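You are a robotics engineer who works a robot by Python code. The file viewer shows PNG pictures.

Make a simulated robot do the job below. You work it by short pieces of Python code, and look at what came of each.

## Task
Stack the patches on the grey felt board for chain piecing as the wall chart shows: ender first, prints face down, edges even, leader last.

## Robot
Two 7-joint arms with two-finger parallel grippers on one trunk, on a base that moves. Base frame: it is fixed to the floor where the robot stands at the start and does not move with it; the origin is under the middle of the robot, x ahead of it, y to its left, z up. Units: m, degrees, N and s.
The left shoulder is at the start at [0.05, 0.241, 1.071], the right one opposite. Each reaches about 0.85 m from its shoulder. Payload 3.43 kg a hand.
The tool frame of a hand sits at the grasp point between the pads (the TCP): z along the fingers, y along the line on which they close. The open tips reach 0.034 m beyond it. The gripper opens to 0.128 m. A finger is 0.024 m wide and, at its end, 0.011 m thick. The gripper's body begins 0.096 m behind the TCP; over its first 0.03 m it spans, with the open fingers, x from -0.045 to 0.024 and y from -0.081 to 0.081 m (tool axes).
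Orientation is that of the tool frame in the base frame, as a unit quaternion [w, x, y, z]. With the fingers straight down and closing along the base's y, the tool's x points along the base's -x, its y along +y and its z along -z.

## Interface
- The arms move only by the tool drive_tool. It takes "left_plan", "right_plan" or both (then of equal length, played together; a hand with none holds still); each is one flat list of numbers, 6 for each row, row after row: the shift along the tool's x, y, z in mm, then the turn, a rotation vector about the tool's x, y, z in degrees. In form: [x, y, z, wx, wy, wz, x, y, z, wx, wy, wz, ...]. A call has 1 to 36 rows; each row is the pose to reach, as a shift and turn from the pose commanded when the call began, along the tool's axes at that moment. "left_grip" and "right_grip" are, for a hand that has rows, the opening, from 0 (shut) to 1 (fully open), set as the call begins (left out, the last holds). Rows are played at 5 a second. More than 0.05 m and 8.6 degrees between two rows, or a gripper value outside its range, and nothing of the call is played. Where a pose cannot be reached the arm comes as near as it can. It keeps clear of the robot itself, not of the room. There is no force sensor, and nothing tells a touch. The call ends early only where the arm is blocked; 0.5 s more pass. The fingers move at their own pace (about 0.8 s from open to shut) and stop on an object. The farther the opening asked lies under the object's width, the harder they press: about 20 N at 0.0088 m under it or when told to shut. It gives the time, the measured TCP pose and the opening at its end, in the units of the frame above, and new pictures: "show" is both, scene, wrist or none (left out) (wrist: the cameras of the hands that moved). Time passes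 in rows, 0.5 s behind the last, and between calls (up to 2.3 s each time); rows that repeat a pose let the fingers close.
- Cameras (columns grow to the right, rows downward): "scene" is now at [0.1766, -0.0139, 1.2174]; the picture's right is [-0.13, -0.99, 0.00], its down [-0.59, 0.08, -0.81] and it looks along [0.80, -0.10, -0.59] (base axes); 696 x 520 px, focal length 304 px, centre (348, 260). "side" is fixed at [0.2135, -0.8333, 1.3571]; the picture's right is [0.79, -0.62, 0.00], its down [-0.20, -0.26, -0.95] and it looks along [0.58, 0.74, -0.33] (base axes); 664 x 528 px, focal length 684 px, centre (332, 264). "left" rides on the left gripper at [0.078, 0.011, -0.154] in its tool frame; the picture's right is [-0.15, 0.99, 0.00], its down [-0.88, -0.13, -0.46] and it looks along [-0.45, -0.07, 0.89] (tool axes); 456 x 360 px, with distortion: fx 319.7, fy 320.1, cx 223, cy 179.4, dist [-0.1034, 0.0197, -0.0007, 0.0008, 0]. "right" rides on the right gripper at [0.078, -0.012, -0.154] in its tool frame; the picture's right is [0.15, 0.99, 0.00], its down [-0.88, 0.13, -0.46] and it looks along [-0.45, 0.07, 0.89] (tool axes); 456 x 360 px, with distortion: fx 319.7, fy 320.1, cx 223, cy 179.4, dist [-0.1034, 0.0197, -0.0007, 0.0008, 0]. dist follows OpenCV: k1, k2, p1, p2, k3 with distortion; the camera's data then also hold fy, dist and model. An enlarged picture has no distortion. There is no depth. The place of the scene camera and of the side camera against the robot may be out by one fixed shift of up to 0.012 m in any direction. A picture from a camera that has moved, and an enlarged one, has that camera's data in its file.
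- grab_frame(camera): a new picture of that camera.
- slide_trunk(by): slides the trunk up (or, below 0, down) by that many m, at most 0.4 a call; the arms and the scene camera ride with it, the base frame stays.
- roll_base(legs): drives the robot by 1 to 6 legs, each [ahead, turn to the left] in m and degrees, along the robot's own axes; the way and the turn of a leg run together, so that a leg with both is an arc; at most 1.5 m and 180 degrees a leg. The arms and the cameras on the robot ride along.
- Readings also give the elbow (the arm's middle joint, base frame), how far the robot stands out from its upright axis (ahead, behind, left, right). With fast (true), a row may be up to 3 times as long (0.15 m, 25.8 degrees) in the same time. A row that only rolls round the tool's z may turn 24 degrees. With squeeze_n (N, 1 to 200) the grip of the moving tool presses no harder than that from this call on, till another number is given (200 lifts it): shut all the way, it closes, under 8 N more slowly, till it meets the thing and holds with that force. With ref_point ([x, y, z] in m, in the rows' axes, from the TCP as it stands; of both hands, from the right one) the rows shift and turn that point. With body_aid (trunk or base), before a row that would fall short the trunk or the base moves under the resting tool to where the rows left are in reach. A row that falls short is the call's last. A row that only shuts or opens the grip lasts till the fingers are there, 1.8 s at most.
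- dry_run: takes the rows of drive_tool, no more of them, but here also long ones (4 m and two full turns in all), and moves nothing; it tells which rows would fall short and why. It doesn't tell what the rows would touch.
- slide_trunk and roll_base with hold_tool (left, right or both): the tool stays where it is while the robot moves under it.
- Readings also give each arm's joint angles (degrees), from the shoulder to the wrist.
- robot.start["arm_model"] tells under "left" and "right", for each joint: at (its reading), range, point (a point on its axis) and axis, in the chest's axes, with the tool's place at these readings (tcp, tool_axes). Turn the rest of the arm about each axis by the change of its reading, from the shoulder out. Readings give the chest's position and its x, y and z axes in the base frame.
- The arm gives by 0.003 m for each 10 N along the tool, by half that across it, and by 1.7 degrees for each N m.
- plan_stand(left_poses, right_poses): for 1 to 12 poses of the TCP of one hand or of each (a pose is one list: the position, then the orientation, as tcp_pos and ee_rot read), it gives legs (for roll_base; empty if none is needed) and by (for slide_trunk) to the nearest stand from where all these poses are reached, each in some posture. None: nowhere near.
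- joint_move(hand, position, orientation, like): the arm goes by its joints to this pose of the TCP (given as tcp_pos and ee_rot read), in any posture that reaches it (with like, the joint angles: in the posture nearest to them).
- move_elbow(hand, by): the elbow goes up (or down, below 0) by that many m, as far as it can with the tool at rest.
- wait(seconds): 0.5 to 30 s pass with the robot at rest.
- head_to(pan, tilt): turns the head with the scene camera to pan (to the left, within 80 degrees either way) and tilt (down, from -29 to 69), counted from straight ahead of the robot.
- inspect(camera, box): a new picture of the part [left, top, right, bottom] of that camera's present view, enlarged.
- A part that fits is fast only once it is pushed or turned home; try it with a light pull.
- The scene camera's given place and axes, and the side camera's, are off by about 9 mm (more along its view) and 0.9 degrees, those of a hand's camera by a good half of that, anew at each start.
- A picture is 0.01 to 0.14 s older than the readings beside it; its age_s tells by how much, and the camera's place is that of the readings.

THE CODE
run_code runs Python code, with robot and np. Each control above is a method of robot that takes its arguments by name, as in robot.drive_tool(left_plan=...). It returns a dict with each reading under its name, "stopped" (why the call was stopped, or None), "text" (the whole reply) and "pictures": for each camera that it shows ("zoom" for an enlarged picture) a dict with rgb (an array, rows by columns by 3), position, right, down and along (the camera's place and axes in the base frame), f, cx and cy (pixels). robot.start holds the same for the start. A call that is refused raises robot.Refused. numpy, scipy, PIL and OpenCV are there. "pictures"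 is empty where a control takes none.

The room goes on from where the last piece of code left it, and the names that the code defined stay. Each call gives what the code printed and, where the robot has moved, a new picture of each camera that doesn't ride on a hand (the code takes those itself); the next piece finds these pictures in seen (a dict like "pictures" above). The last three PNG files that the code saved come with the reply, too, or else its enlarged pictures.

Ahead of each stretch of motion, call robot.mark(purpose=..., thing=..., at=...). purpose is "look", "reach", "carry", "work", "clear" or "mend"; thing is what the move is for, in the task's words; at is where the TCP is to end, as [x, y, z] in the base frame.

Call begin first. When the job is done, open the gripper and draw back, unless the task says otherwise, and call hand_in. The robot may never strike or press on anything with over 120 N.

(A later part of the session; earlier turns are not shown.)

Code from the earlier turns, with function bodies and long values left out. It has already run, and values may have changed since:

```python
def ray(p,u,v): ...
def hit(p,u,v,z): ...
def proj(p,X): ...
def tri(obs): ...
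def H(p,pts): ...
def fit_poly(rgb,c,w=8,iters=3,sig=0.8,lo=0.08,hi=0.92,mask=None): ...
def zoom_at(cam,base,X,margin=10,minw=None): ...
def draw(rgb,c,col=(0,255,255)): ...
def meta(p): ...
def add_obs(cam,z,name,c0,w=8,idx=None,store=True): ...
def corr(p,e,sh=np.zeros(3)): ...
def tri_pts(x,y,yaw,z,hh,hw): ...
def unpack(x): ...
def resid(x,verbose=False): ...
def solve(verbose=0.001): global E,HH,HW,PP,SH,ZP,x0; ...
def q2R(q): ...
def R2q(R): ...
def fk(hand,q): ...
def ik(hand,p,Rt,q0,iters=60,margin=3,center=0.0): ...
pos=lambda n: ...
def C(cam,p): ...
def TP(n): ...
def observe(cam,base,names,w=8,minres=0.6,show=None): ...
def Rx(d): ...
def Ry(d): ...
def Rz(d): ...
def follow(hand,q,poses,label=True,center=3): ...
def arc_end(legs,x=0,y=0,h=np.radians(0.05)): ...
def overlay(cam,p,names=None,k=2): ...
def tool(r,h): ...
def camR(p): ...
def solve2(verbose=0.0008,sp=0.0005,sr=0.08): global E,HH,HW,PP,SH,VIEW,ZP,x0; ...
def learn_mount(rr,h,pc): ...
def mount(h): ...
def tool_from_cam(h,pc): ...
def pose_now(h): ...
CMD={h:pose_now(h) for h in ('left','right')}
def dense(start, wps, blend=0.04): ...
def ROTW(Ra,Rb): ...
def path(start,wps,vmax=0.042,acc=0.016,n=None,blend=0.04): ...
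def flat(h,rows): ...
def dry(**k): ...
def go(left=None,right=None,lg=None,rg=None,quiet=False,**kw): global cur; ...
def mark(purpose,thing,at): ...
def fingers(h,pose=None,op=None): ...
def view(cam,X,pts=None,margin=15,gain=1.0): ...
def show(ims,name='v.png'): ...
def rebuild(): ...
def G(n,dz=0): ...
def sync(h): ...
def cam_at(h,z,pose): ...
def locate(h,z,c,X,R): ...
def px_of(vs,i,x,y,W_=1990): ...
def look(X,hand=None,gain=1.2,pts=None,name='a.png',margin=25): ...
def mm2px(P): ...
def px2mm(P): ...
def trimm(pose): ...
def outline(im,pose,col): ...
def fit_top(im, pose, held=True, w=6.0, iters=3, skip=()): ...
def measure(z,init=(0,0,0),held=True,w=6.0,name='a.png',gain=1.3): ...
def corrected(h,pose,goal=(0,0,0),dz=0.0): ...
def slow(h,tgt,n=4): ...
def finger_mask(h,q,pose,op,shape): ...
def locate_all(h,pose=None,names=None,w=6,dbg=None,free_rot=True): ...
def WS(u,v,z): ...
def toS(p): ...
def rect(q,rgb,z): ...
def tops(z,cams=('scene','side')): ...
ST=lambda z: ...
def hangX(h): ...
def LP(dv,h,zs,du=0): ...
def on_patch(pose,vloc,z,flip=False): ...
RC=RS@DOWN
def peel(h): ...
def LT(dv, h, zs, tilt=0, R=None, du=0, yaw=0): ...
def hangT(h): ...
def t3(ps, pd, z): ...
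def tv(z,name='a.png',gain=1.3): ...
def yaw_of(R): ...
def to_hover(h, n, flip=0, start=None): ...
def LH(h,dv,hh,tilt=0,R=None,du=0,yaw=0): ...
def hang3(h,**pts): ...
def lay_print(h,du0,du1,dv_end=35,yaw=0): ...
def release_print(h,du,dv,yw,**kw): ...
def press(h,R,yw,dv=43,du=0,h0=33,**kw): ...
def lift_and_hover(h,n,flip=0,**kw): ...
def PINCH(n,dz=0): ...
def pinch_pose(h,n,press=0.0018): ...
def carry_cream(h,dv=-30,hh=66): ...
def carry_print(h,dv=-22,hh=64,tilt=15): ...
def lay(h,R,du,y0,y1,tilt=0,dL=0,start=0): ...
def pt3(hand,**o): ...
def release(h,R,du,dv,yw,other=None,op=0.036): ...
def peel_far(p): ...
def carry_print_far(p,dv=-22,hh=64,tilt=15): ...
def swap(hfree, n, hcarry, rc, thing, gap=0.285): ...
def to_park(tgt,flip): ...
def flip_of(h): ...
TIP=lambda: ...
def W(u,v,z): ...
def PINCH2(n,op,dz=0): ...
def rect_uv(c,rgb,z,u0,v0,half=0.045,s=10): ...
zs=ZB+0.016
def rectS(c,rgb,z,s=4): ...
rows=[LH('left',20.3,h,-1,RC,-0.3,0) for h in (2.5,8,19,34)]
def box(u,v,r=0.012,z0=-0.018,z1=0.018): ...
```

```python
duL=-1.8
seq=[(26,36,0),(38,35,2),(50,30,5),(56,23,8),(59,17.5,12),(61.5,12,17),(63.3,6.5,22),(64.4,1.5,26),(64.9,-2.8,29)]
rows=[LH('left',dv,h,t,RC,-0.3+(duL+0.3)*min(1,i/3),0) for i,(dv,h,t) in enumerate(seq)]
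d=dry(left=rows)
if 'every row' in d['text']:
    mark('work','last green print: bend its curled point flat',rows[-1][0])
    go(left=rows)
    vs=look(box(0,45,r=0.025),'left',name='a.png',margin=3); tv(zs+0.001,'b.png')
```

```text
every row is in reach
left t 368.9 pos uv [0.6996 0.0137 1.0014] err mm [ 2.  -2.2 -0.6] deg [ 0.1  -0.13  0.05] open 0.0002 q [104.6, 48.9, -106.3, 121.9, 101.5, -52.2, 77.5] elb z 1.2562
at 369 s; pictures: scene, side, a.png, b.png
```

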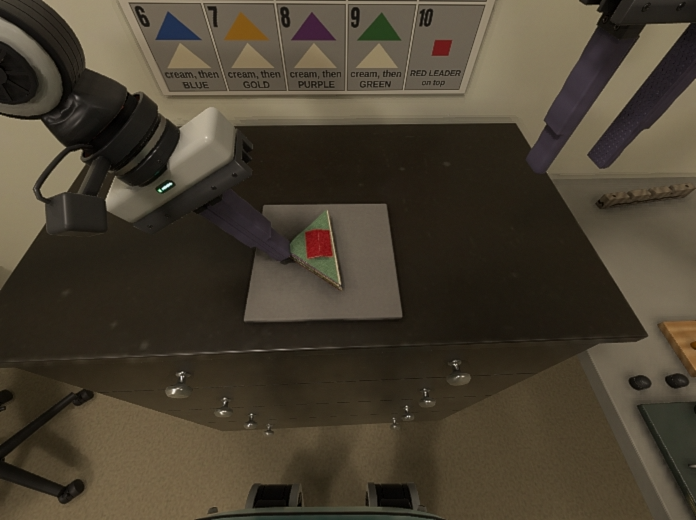

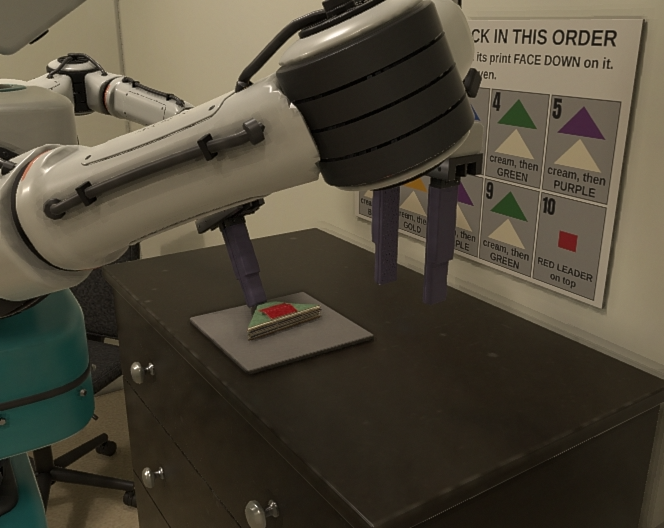

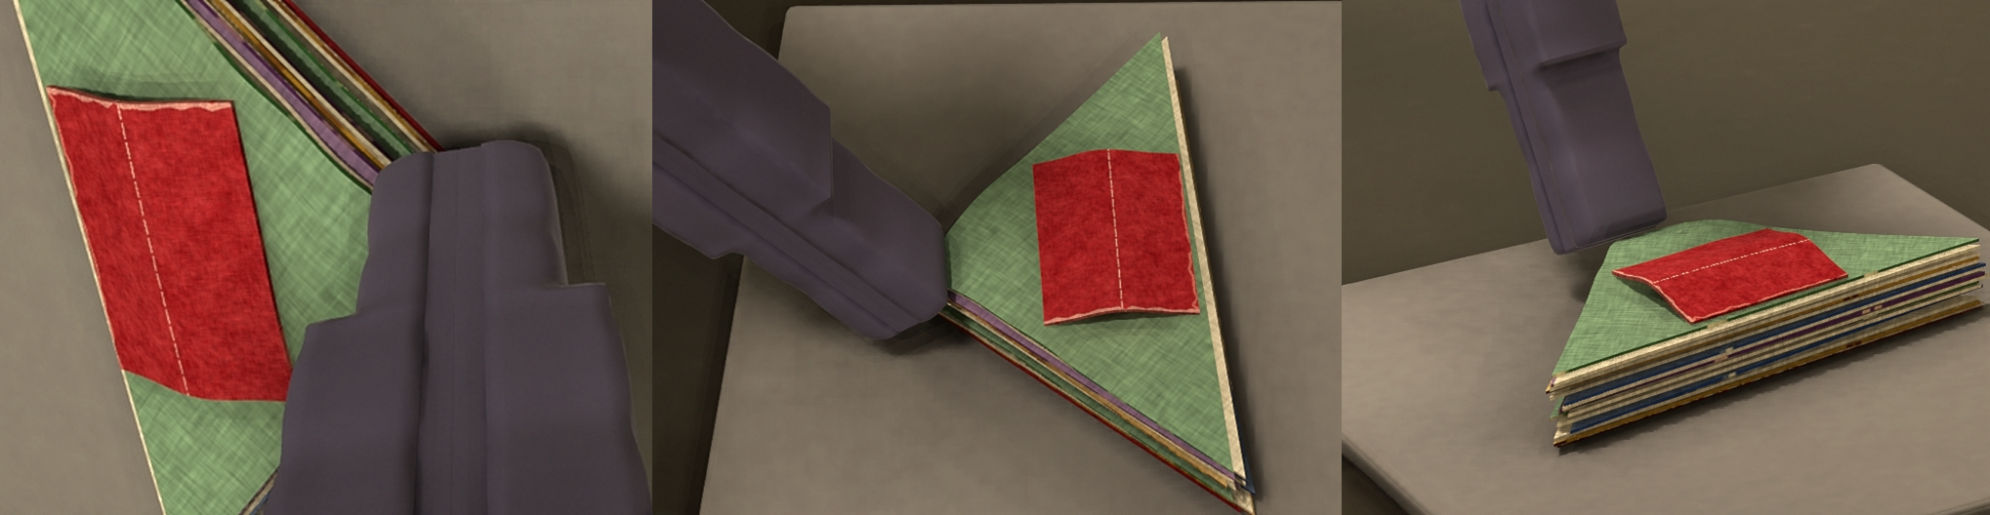

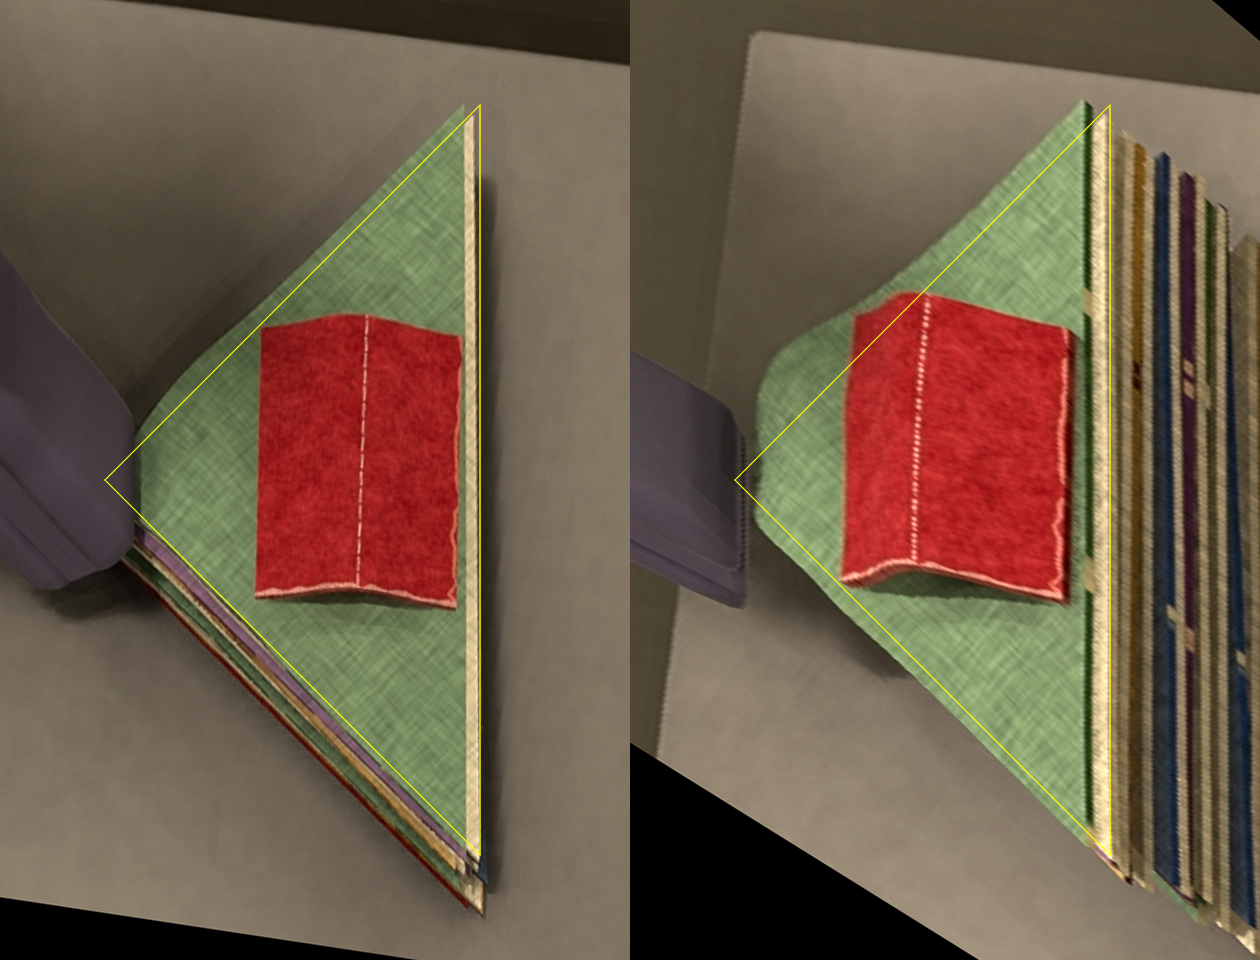

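```python
seq=[(64.5,1.5,28),(63.8,8,26),(63.8,17,24),(67,28,22),(76,40,20)]
rows=[LH('left',dv,h,t,RC,duL,0) for dv,h,t in seq]
mark('clear','stack of patches',rows[-1][0])
go(left=rows)
tv(zs+0.001,'b.png'); vs=look(box(0,54),'left',name='a.png',margin=3)
```

```text
left t 370.3 pos uv [0.6995 0.0216 1.0444] err mm [ 2.6 -0.4 -2.5] deg [ 0.   -0.3   0.08] open 0.0002 q [112.0, 43.7, -103.1, 118.8, 107.8, -64.8, 80.6] elb z 1.2913
at 370 s; pictures: scene, side, b.png, a.png
```

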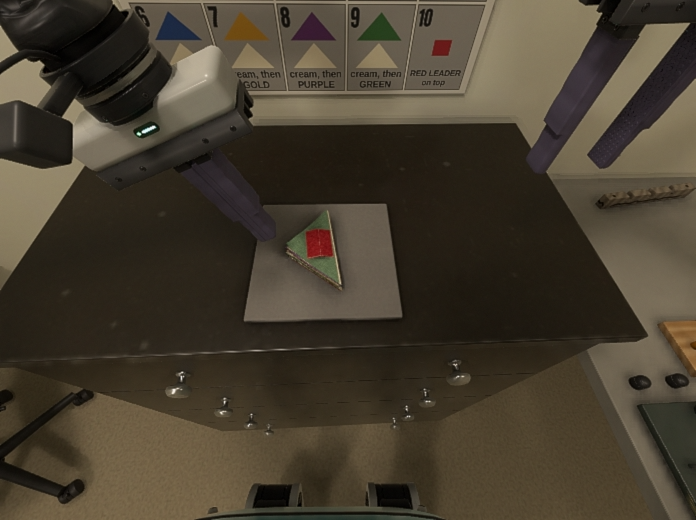

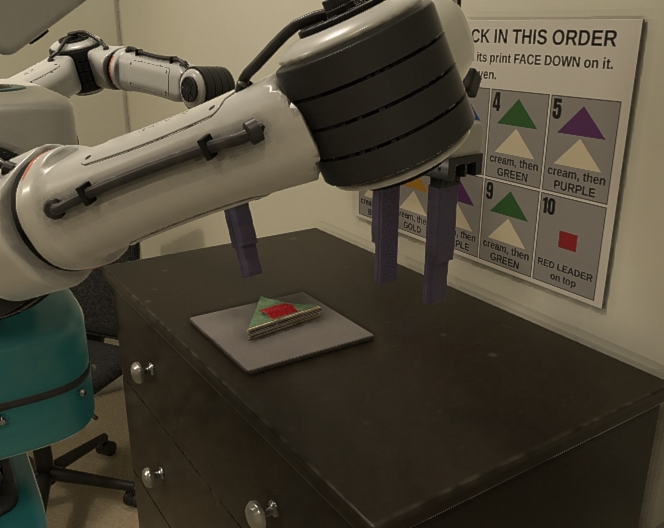

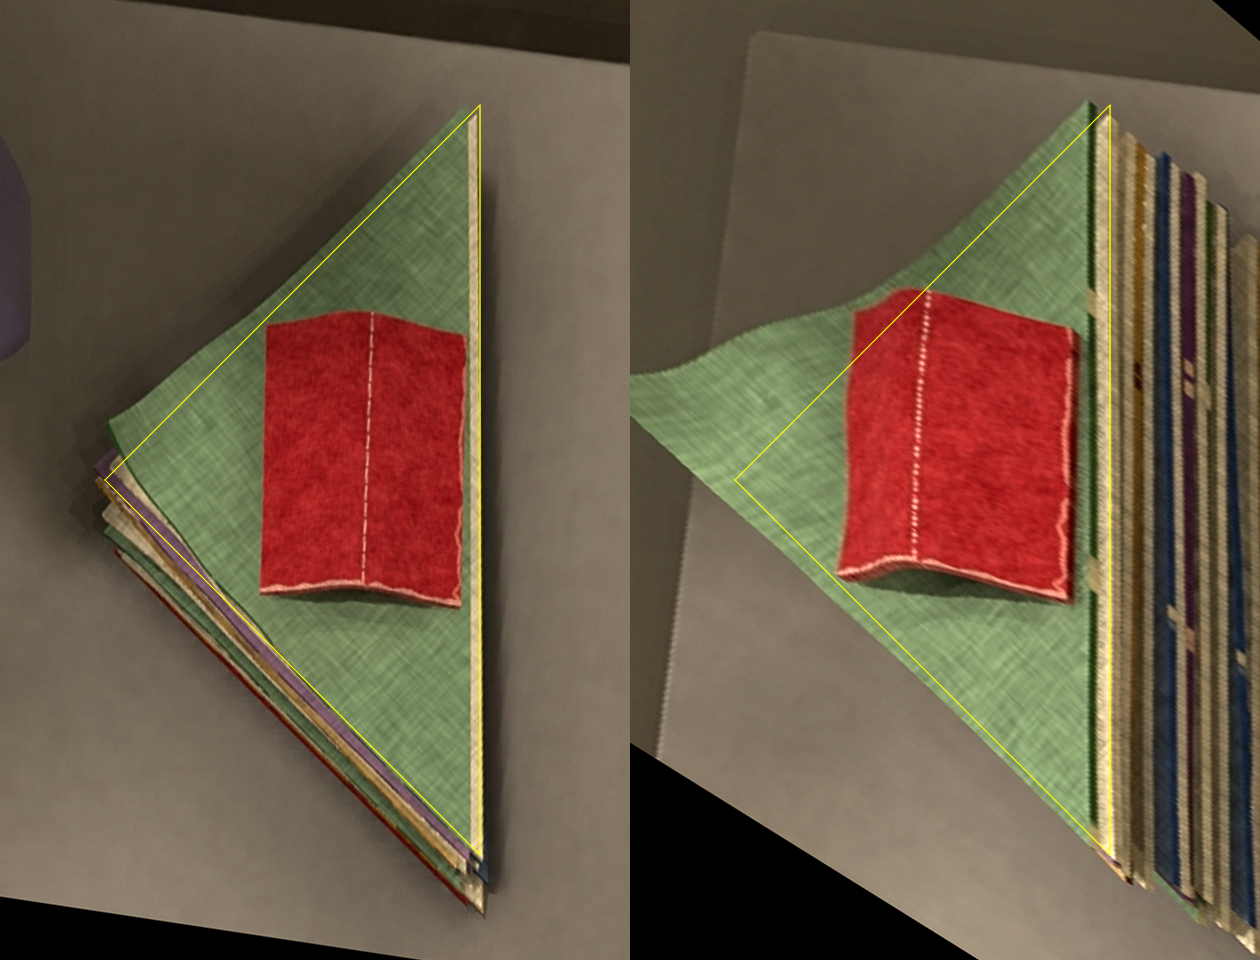

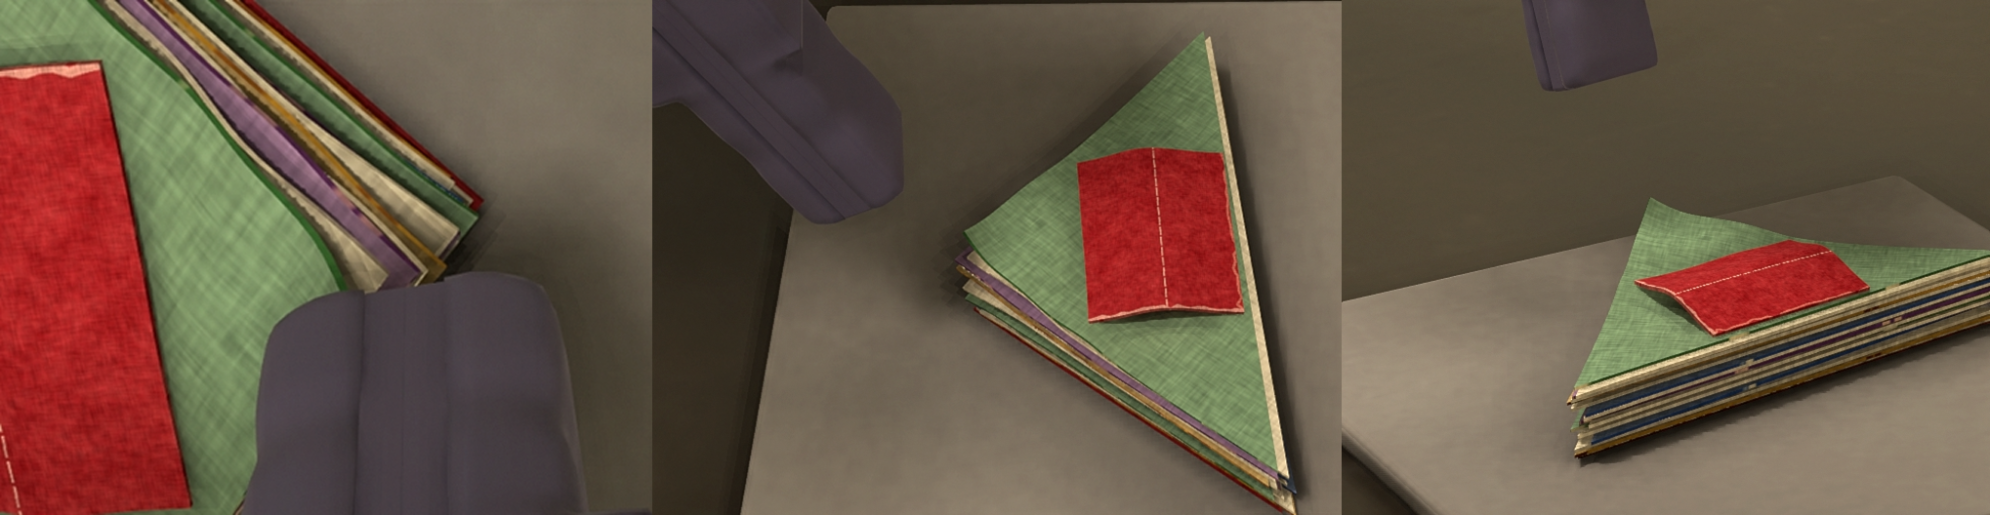

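```python
for nm,o in dict(green9=dict(s=(964,232),d=(1650,198)),cream9=dict(h=(388,275),s=(967,255)),purple8=dict(h=(421,273),s=(955,260)),gold7=dict(h=(447,268),s=(956,267)),cream7=dict(h=(460,232),s=(962,287)),green4=dict(h=(480,213),s=(964,297)),ender=dict(h=(485,202),s=(974,309)),
                 g9far=dict(s=(1204,33)),g9near=dict(s=(1279,472),d=(1586,384))).items():
    if len(o)>1: print(nm,end=' '); pt3('left',**o)
measure(zs+0.001,(0,2,0),held=False,w=3.0,name='b.png')
zz=robot.inspect(camera='side',box=[235,290,335,350])['pictures']['zoom']
from PIL import Image
Image.fromarray(np.clip(zz['rgb']*1.4,0,255).astype(np.uint8)).resize((1600,int(1600*zz['rgb'].shape[0]/zz['rgb'].shape[1])),Image.LANCZOS).save('c.png')
```

```text
green9 [-0.5 60.6 13.7] [0.1 0.1]
cream9 [-2.9 60.6  9.1] [0.3 0.3]
purple8 [-2.7 63.3  7.7] [0.5 0.5]
gold7 [-1.1 63.8  3. ] [0.3 0.3]
cream7 [-2.5 63.4 -2.6] [0.4 0.4]
green4 [-2.4 63.7 -6.9] [0.1 0.1]
ender [ -1.6  62.2 -12.8] [0.3 0.3]
g9near [-60.6   1.1   1.6] [1.4 1.4]
scene u,v,yaw [0.86 1.67 0.2 ] inliers [0.61, 0.59, 0.86]
side u,v,yaw [1.2  3.52 0.2 ] inliers [0.88, 0.68, 0.77]
at 370 s; pictures: b.png, c.png
```

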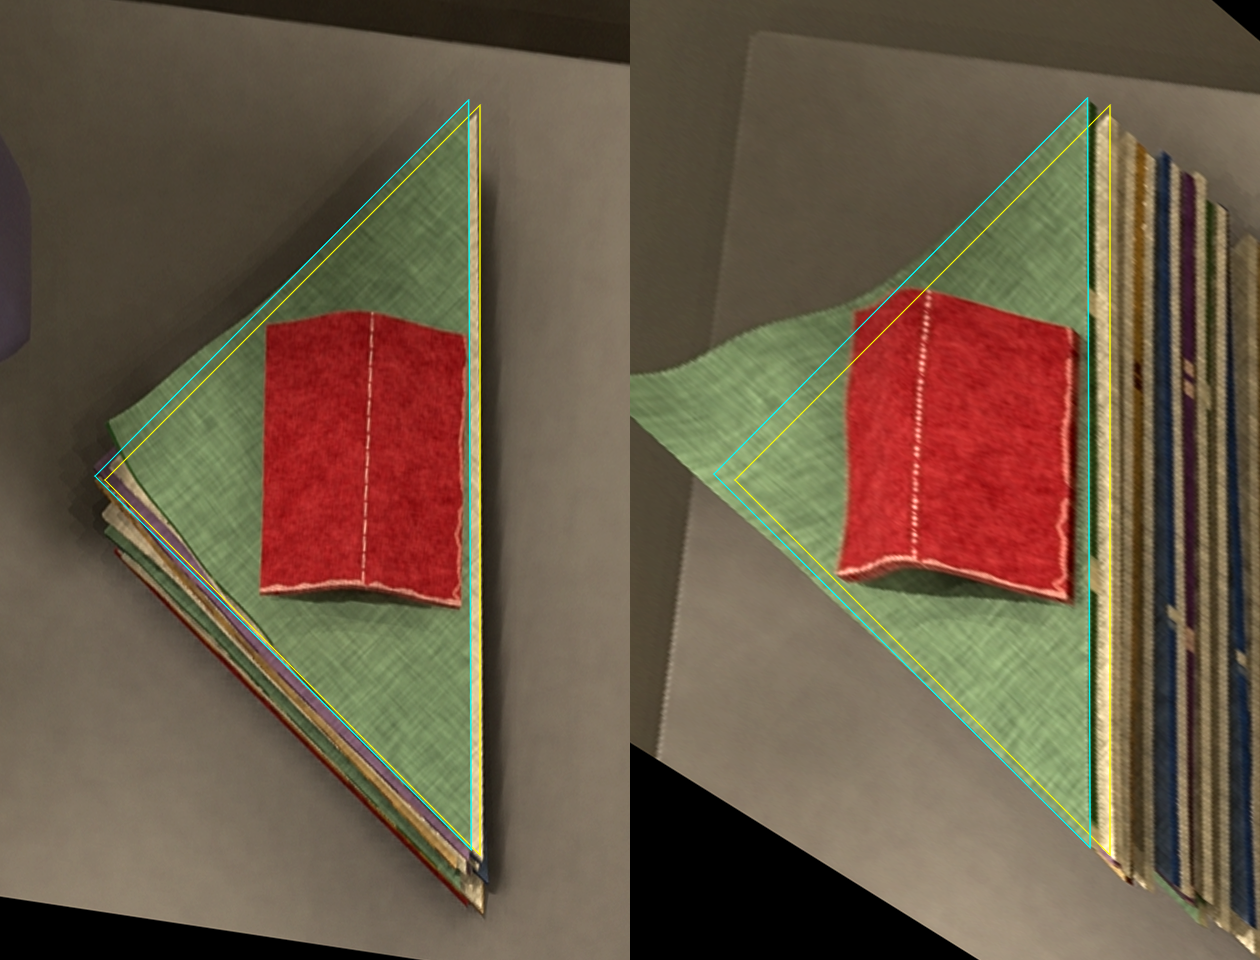

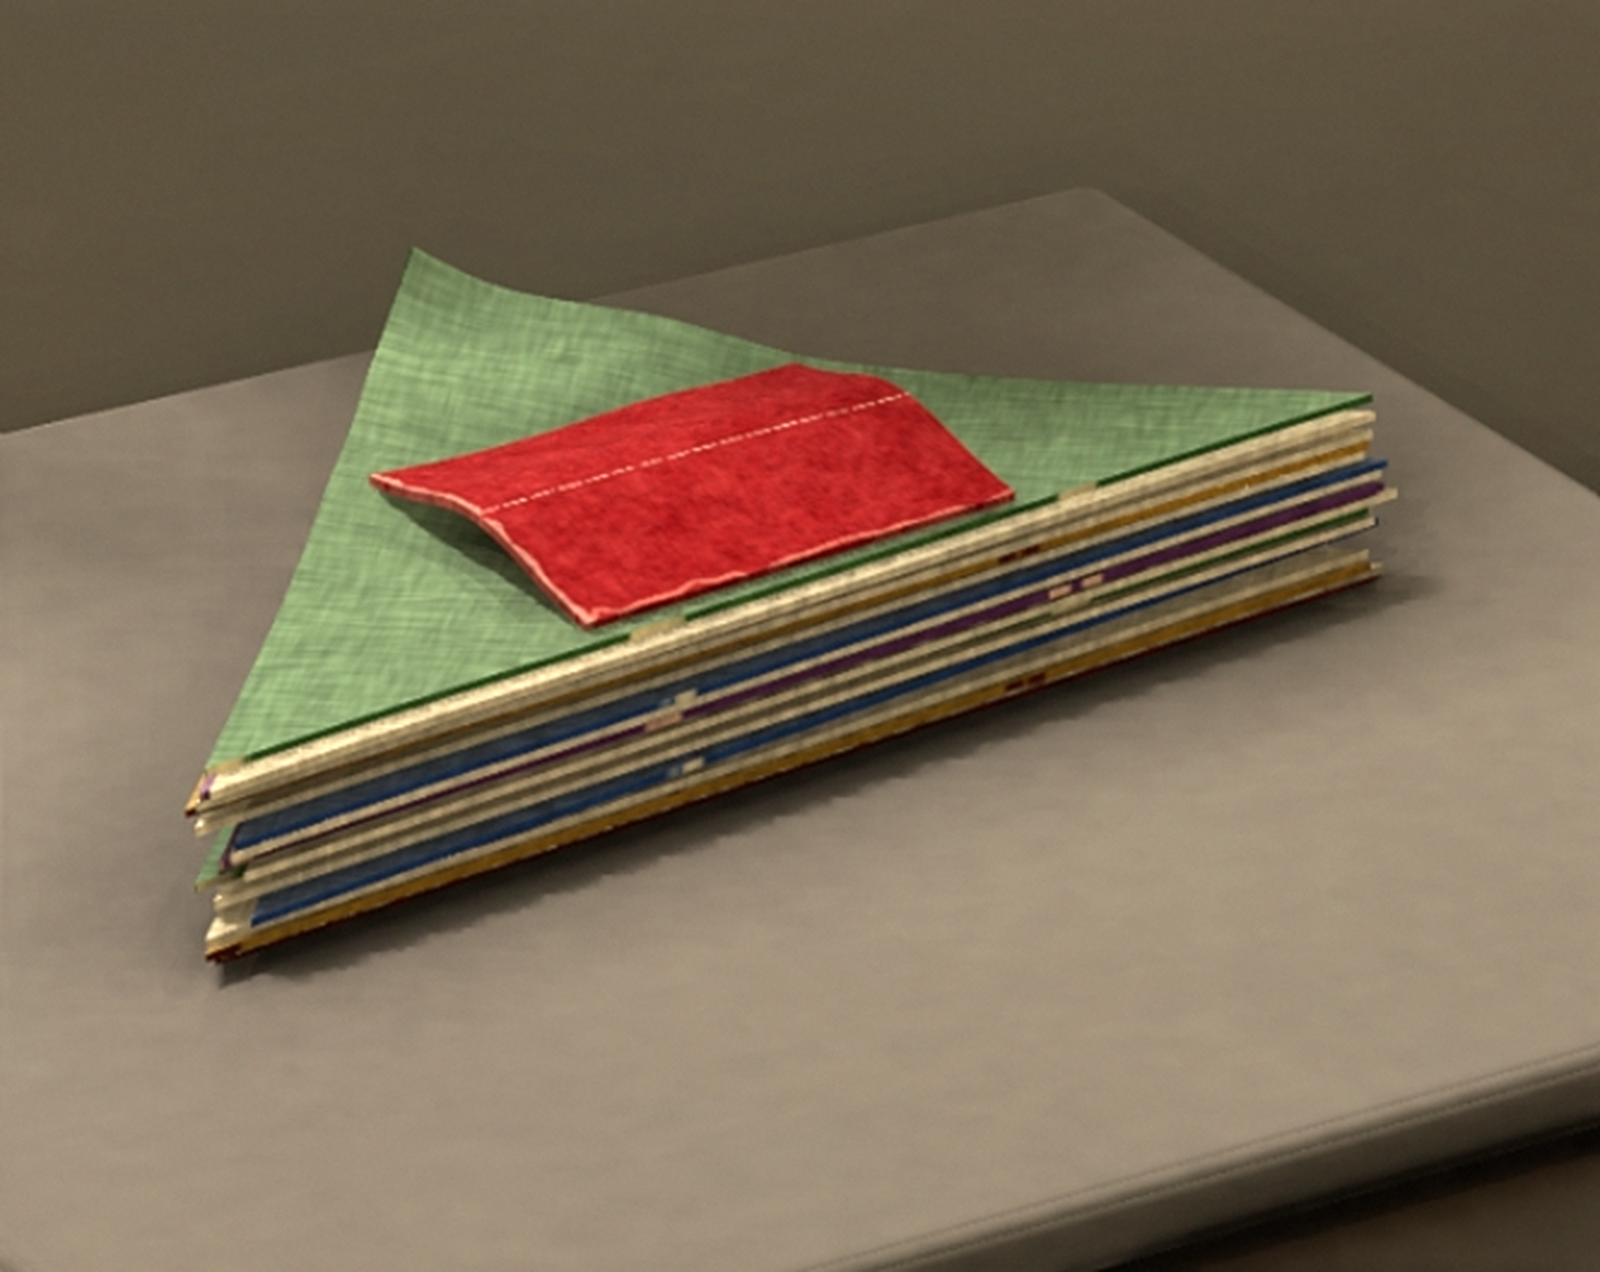

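```python
tgt=LH('left',230,125,8,RC,-30,0)
rows=path(CMD['left'],[tgt],vmax=0.042,acc=0.016)
d=dry(left=rows)
if 'every row' in d['text']:
    mark('clear','stack of patches',tgt[0])
    go(left=rows,lg=0.06)
    vs=look(ST(zs),None,name='a.png'); tv(zs+0.001,'b.png')
```

```text
every row is in reach
left t 372.2 pos uv [0.6523 0.1644 1.1324] err mm [-0.  -0.7 -1.2] deg [-0.16  0.03  0.32] open 0.0599 q [127.8, 61.8, -100.0, 122.3, 120.3, -92.7, 70.8] elb z 1.3037
at 372 s; pictures: scene, side, a.png, b.png
```

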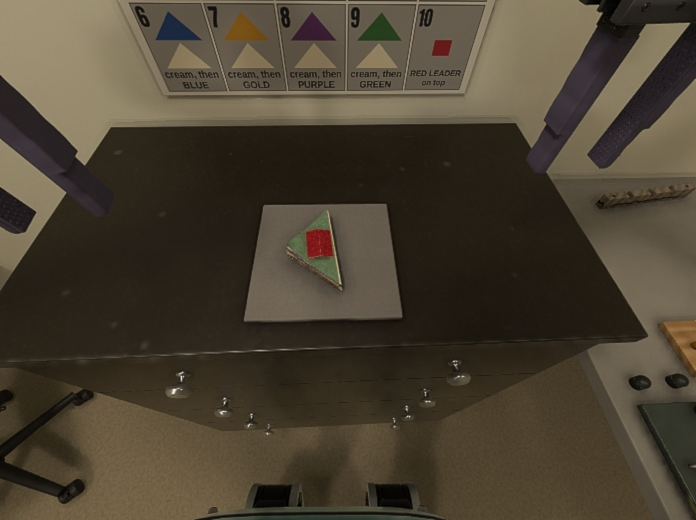

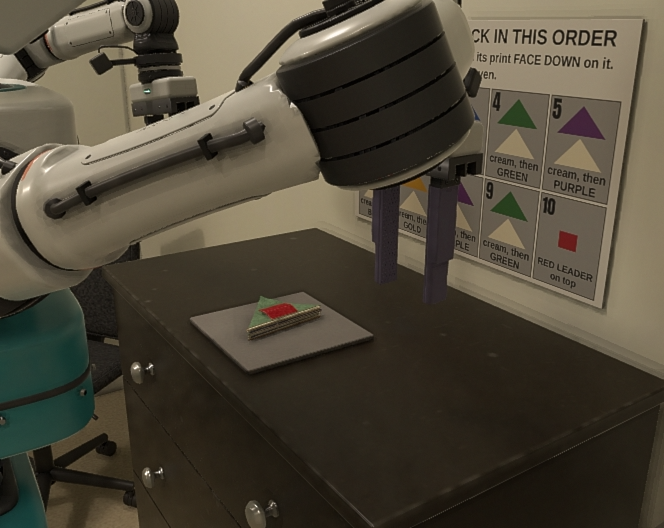

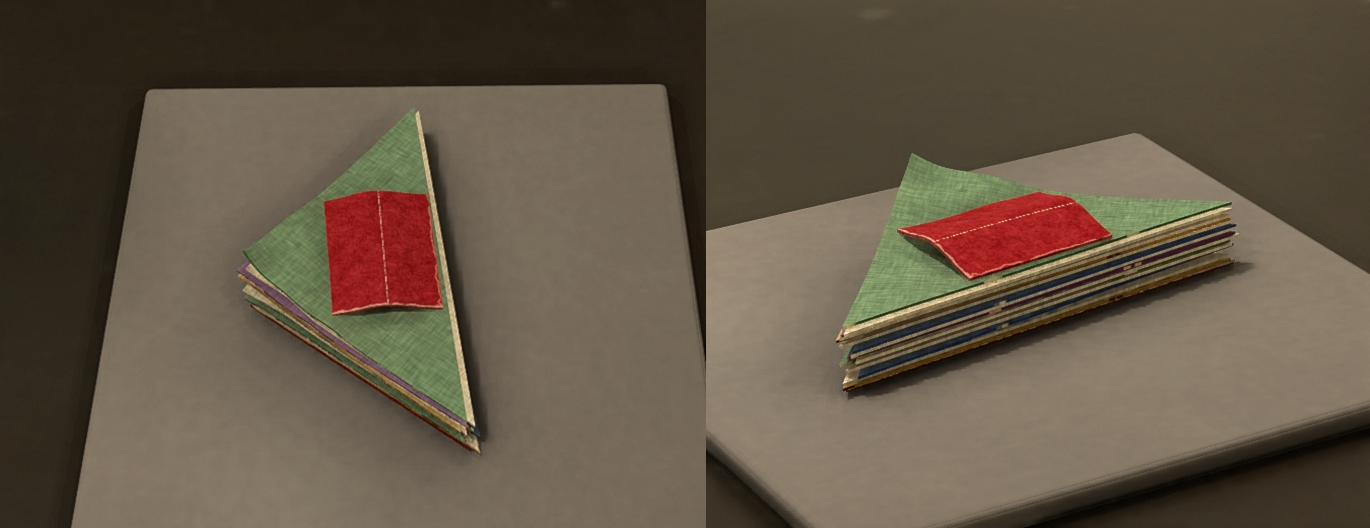

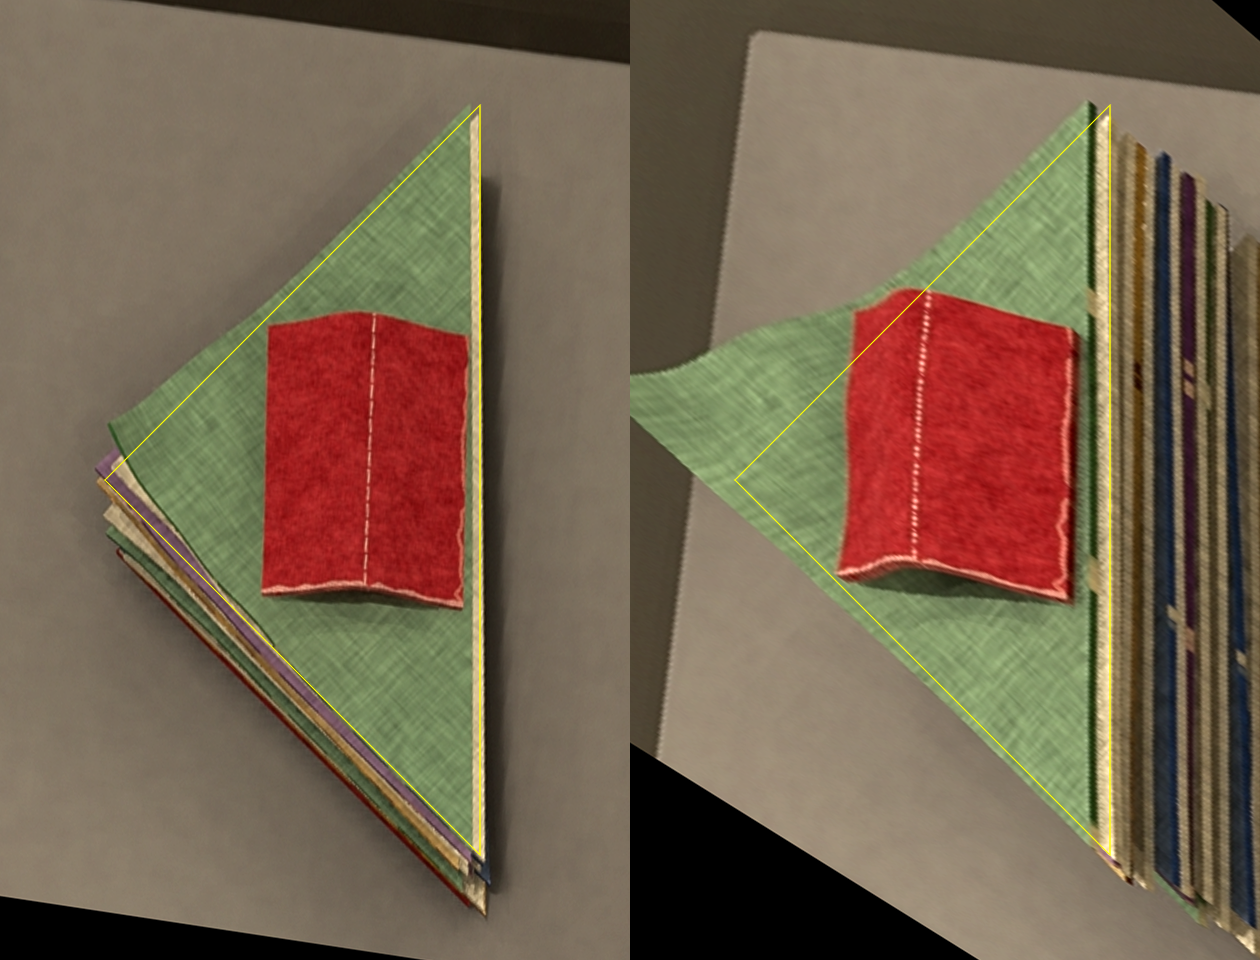

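Request:
hand_in()

```text
Handed in.
```

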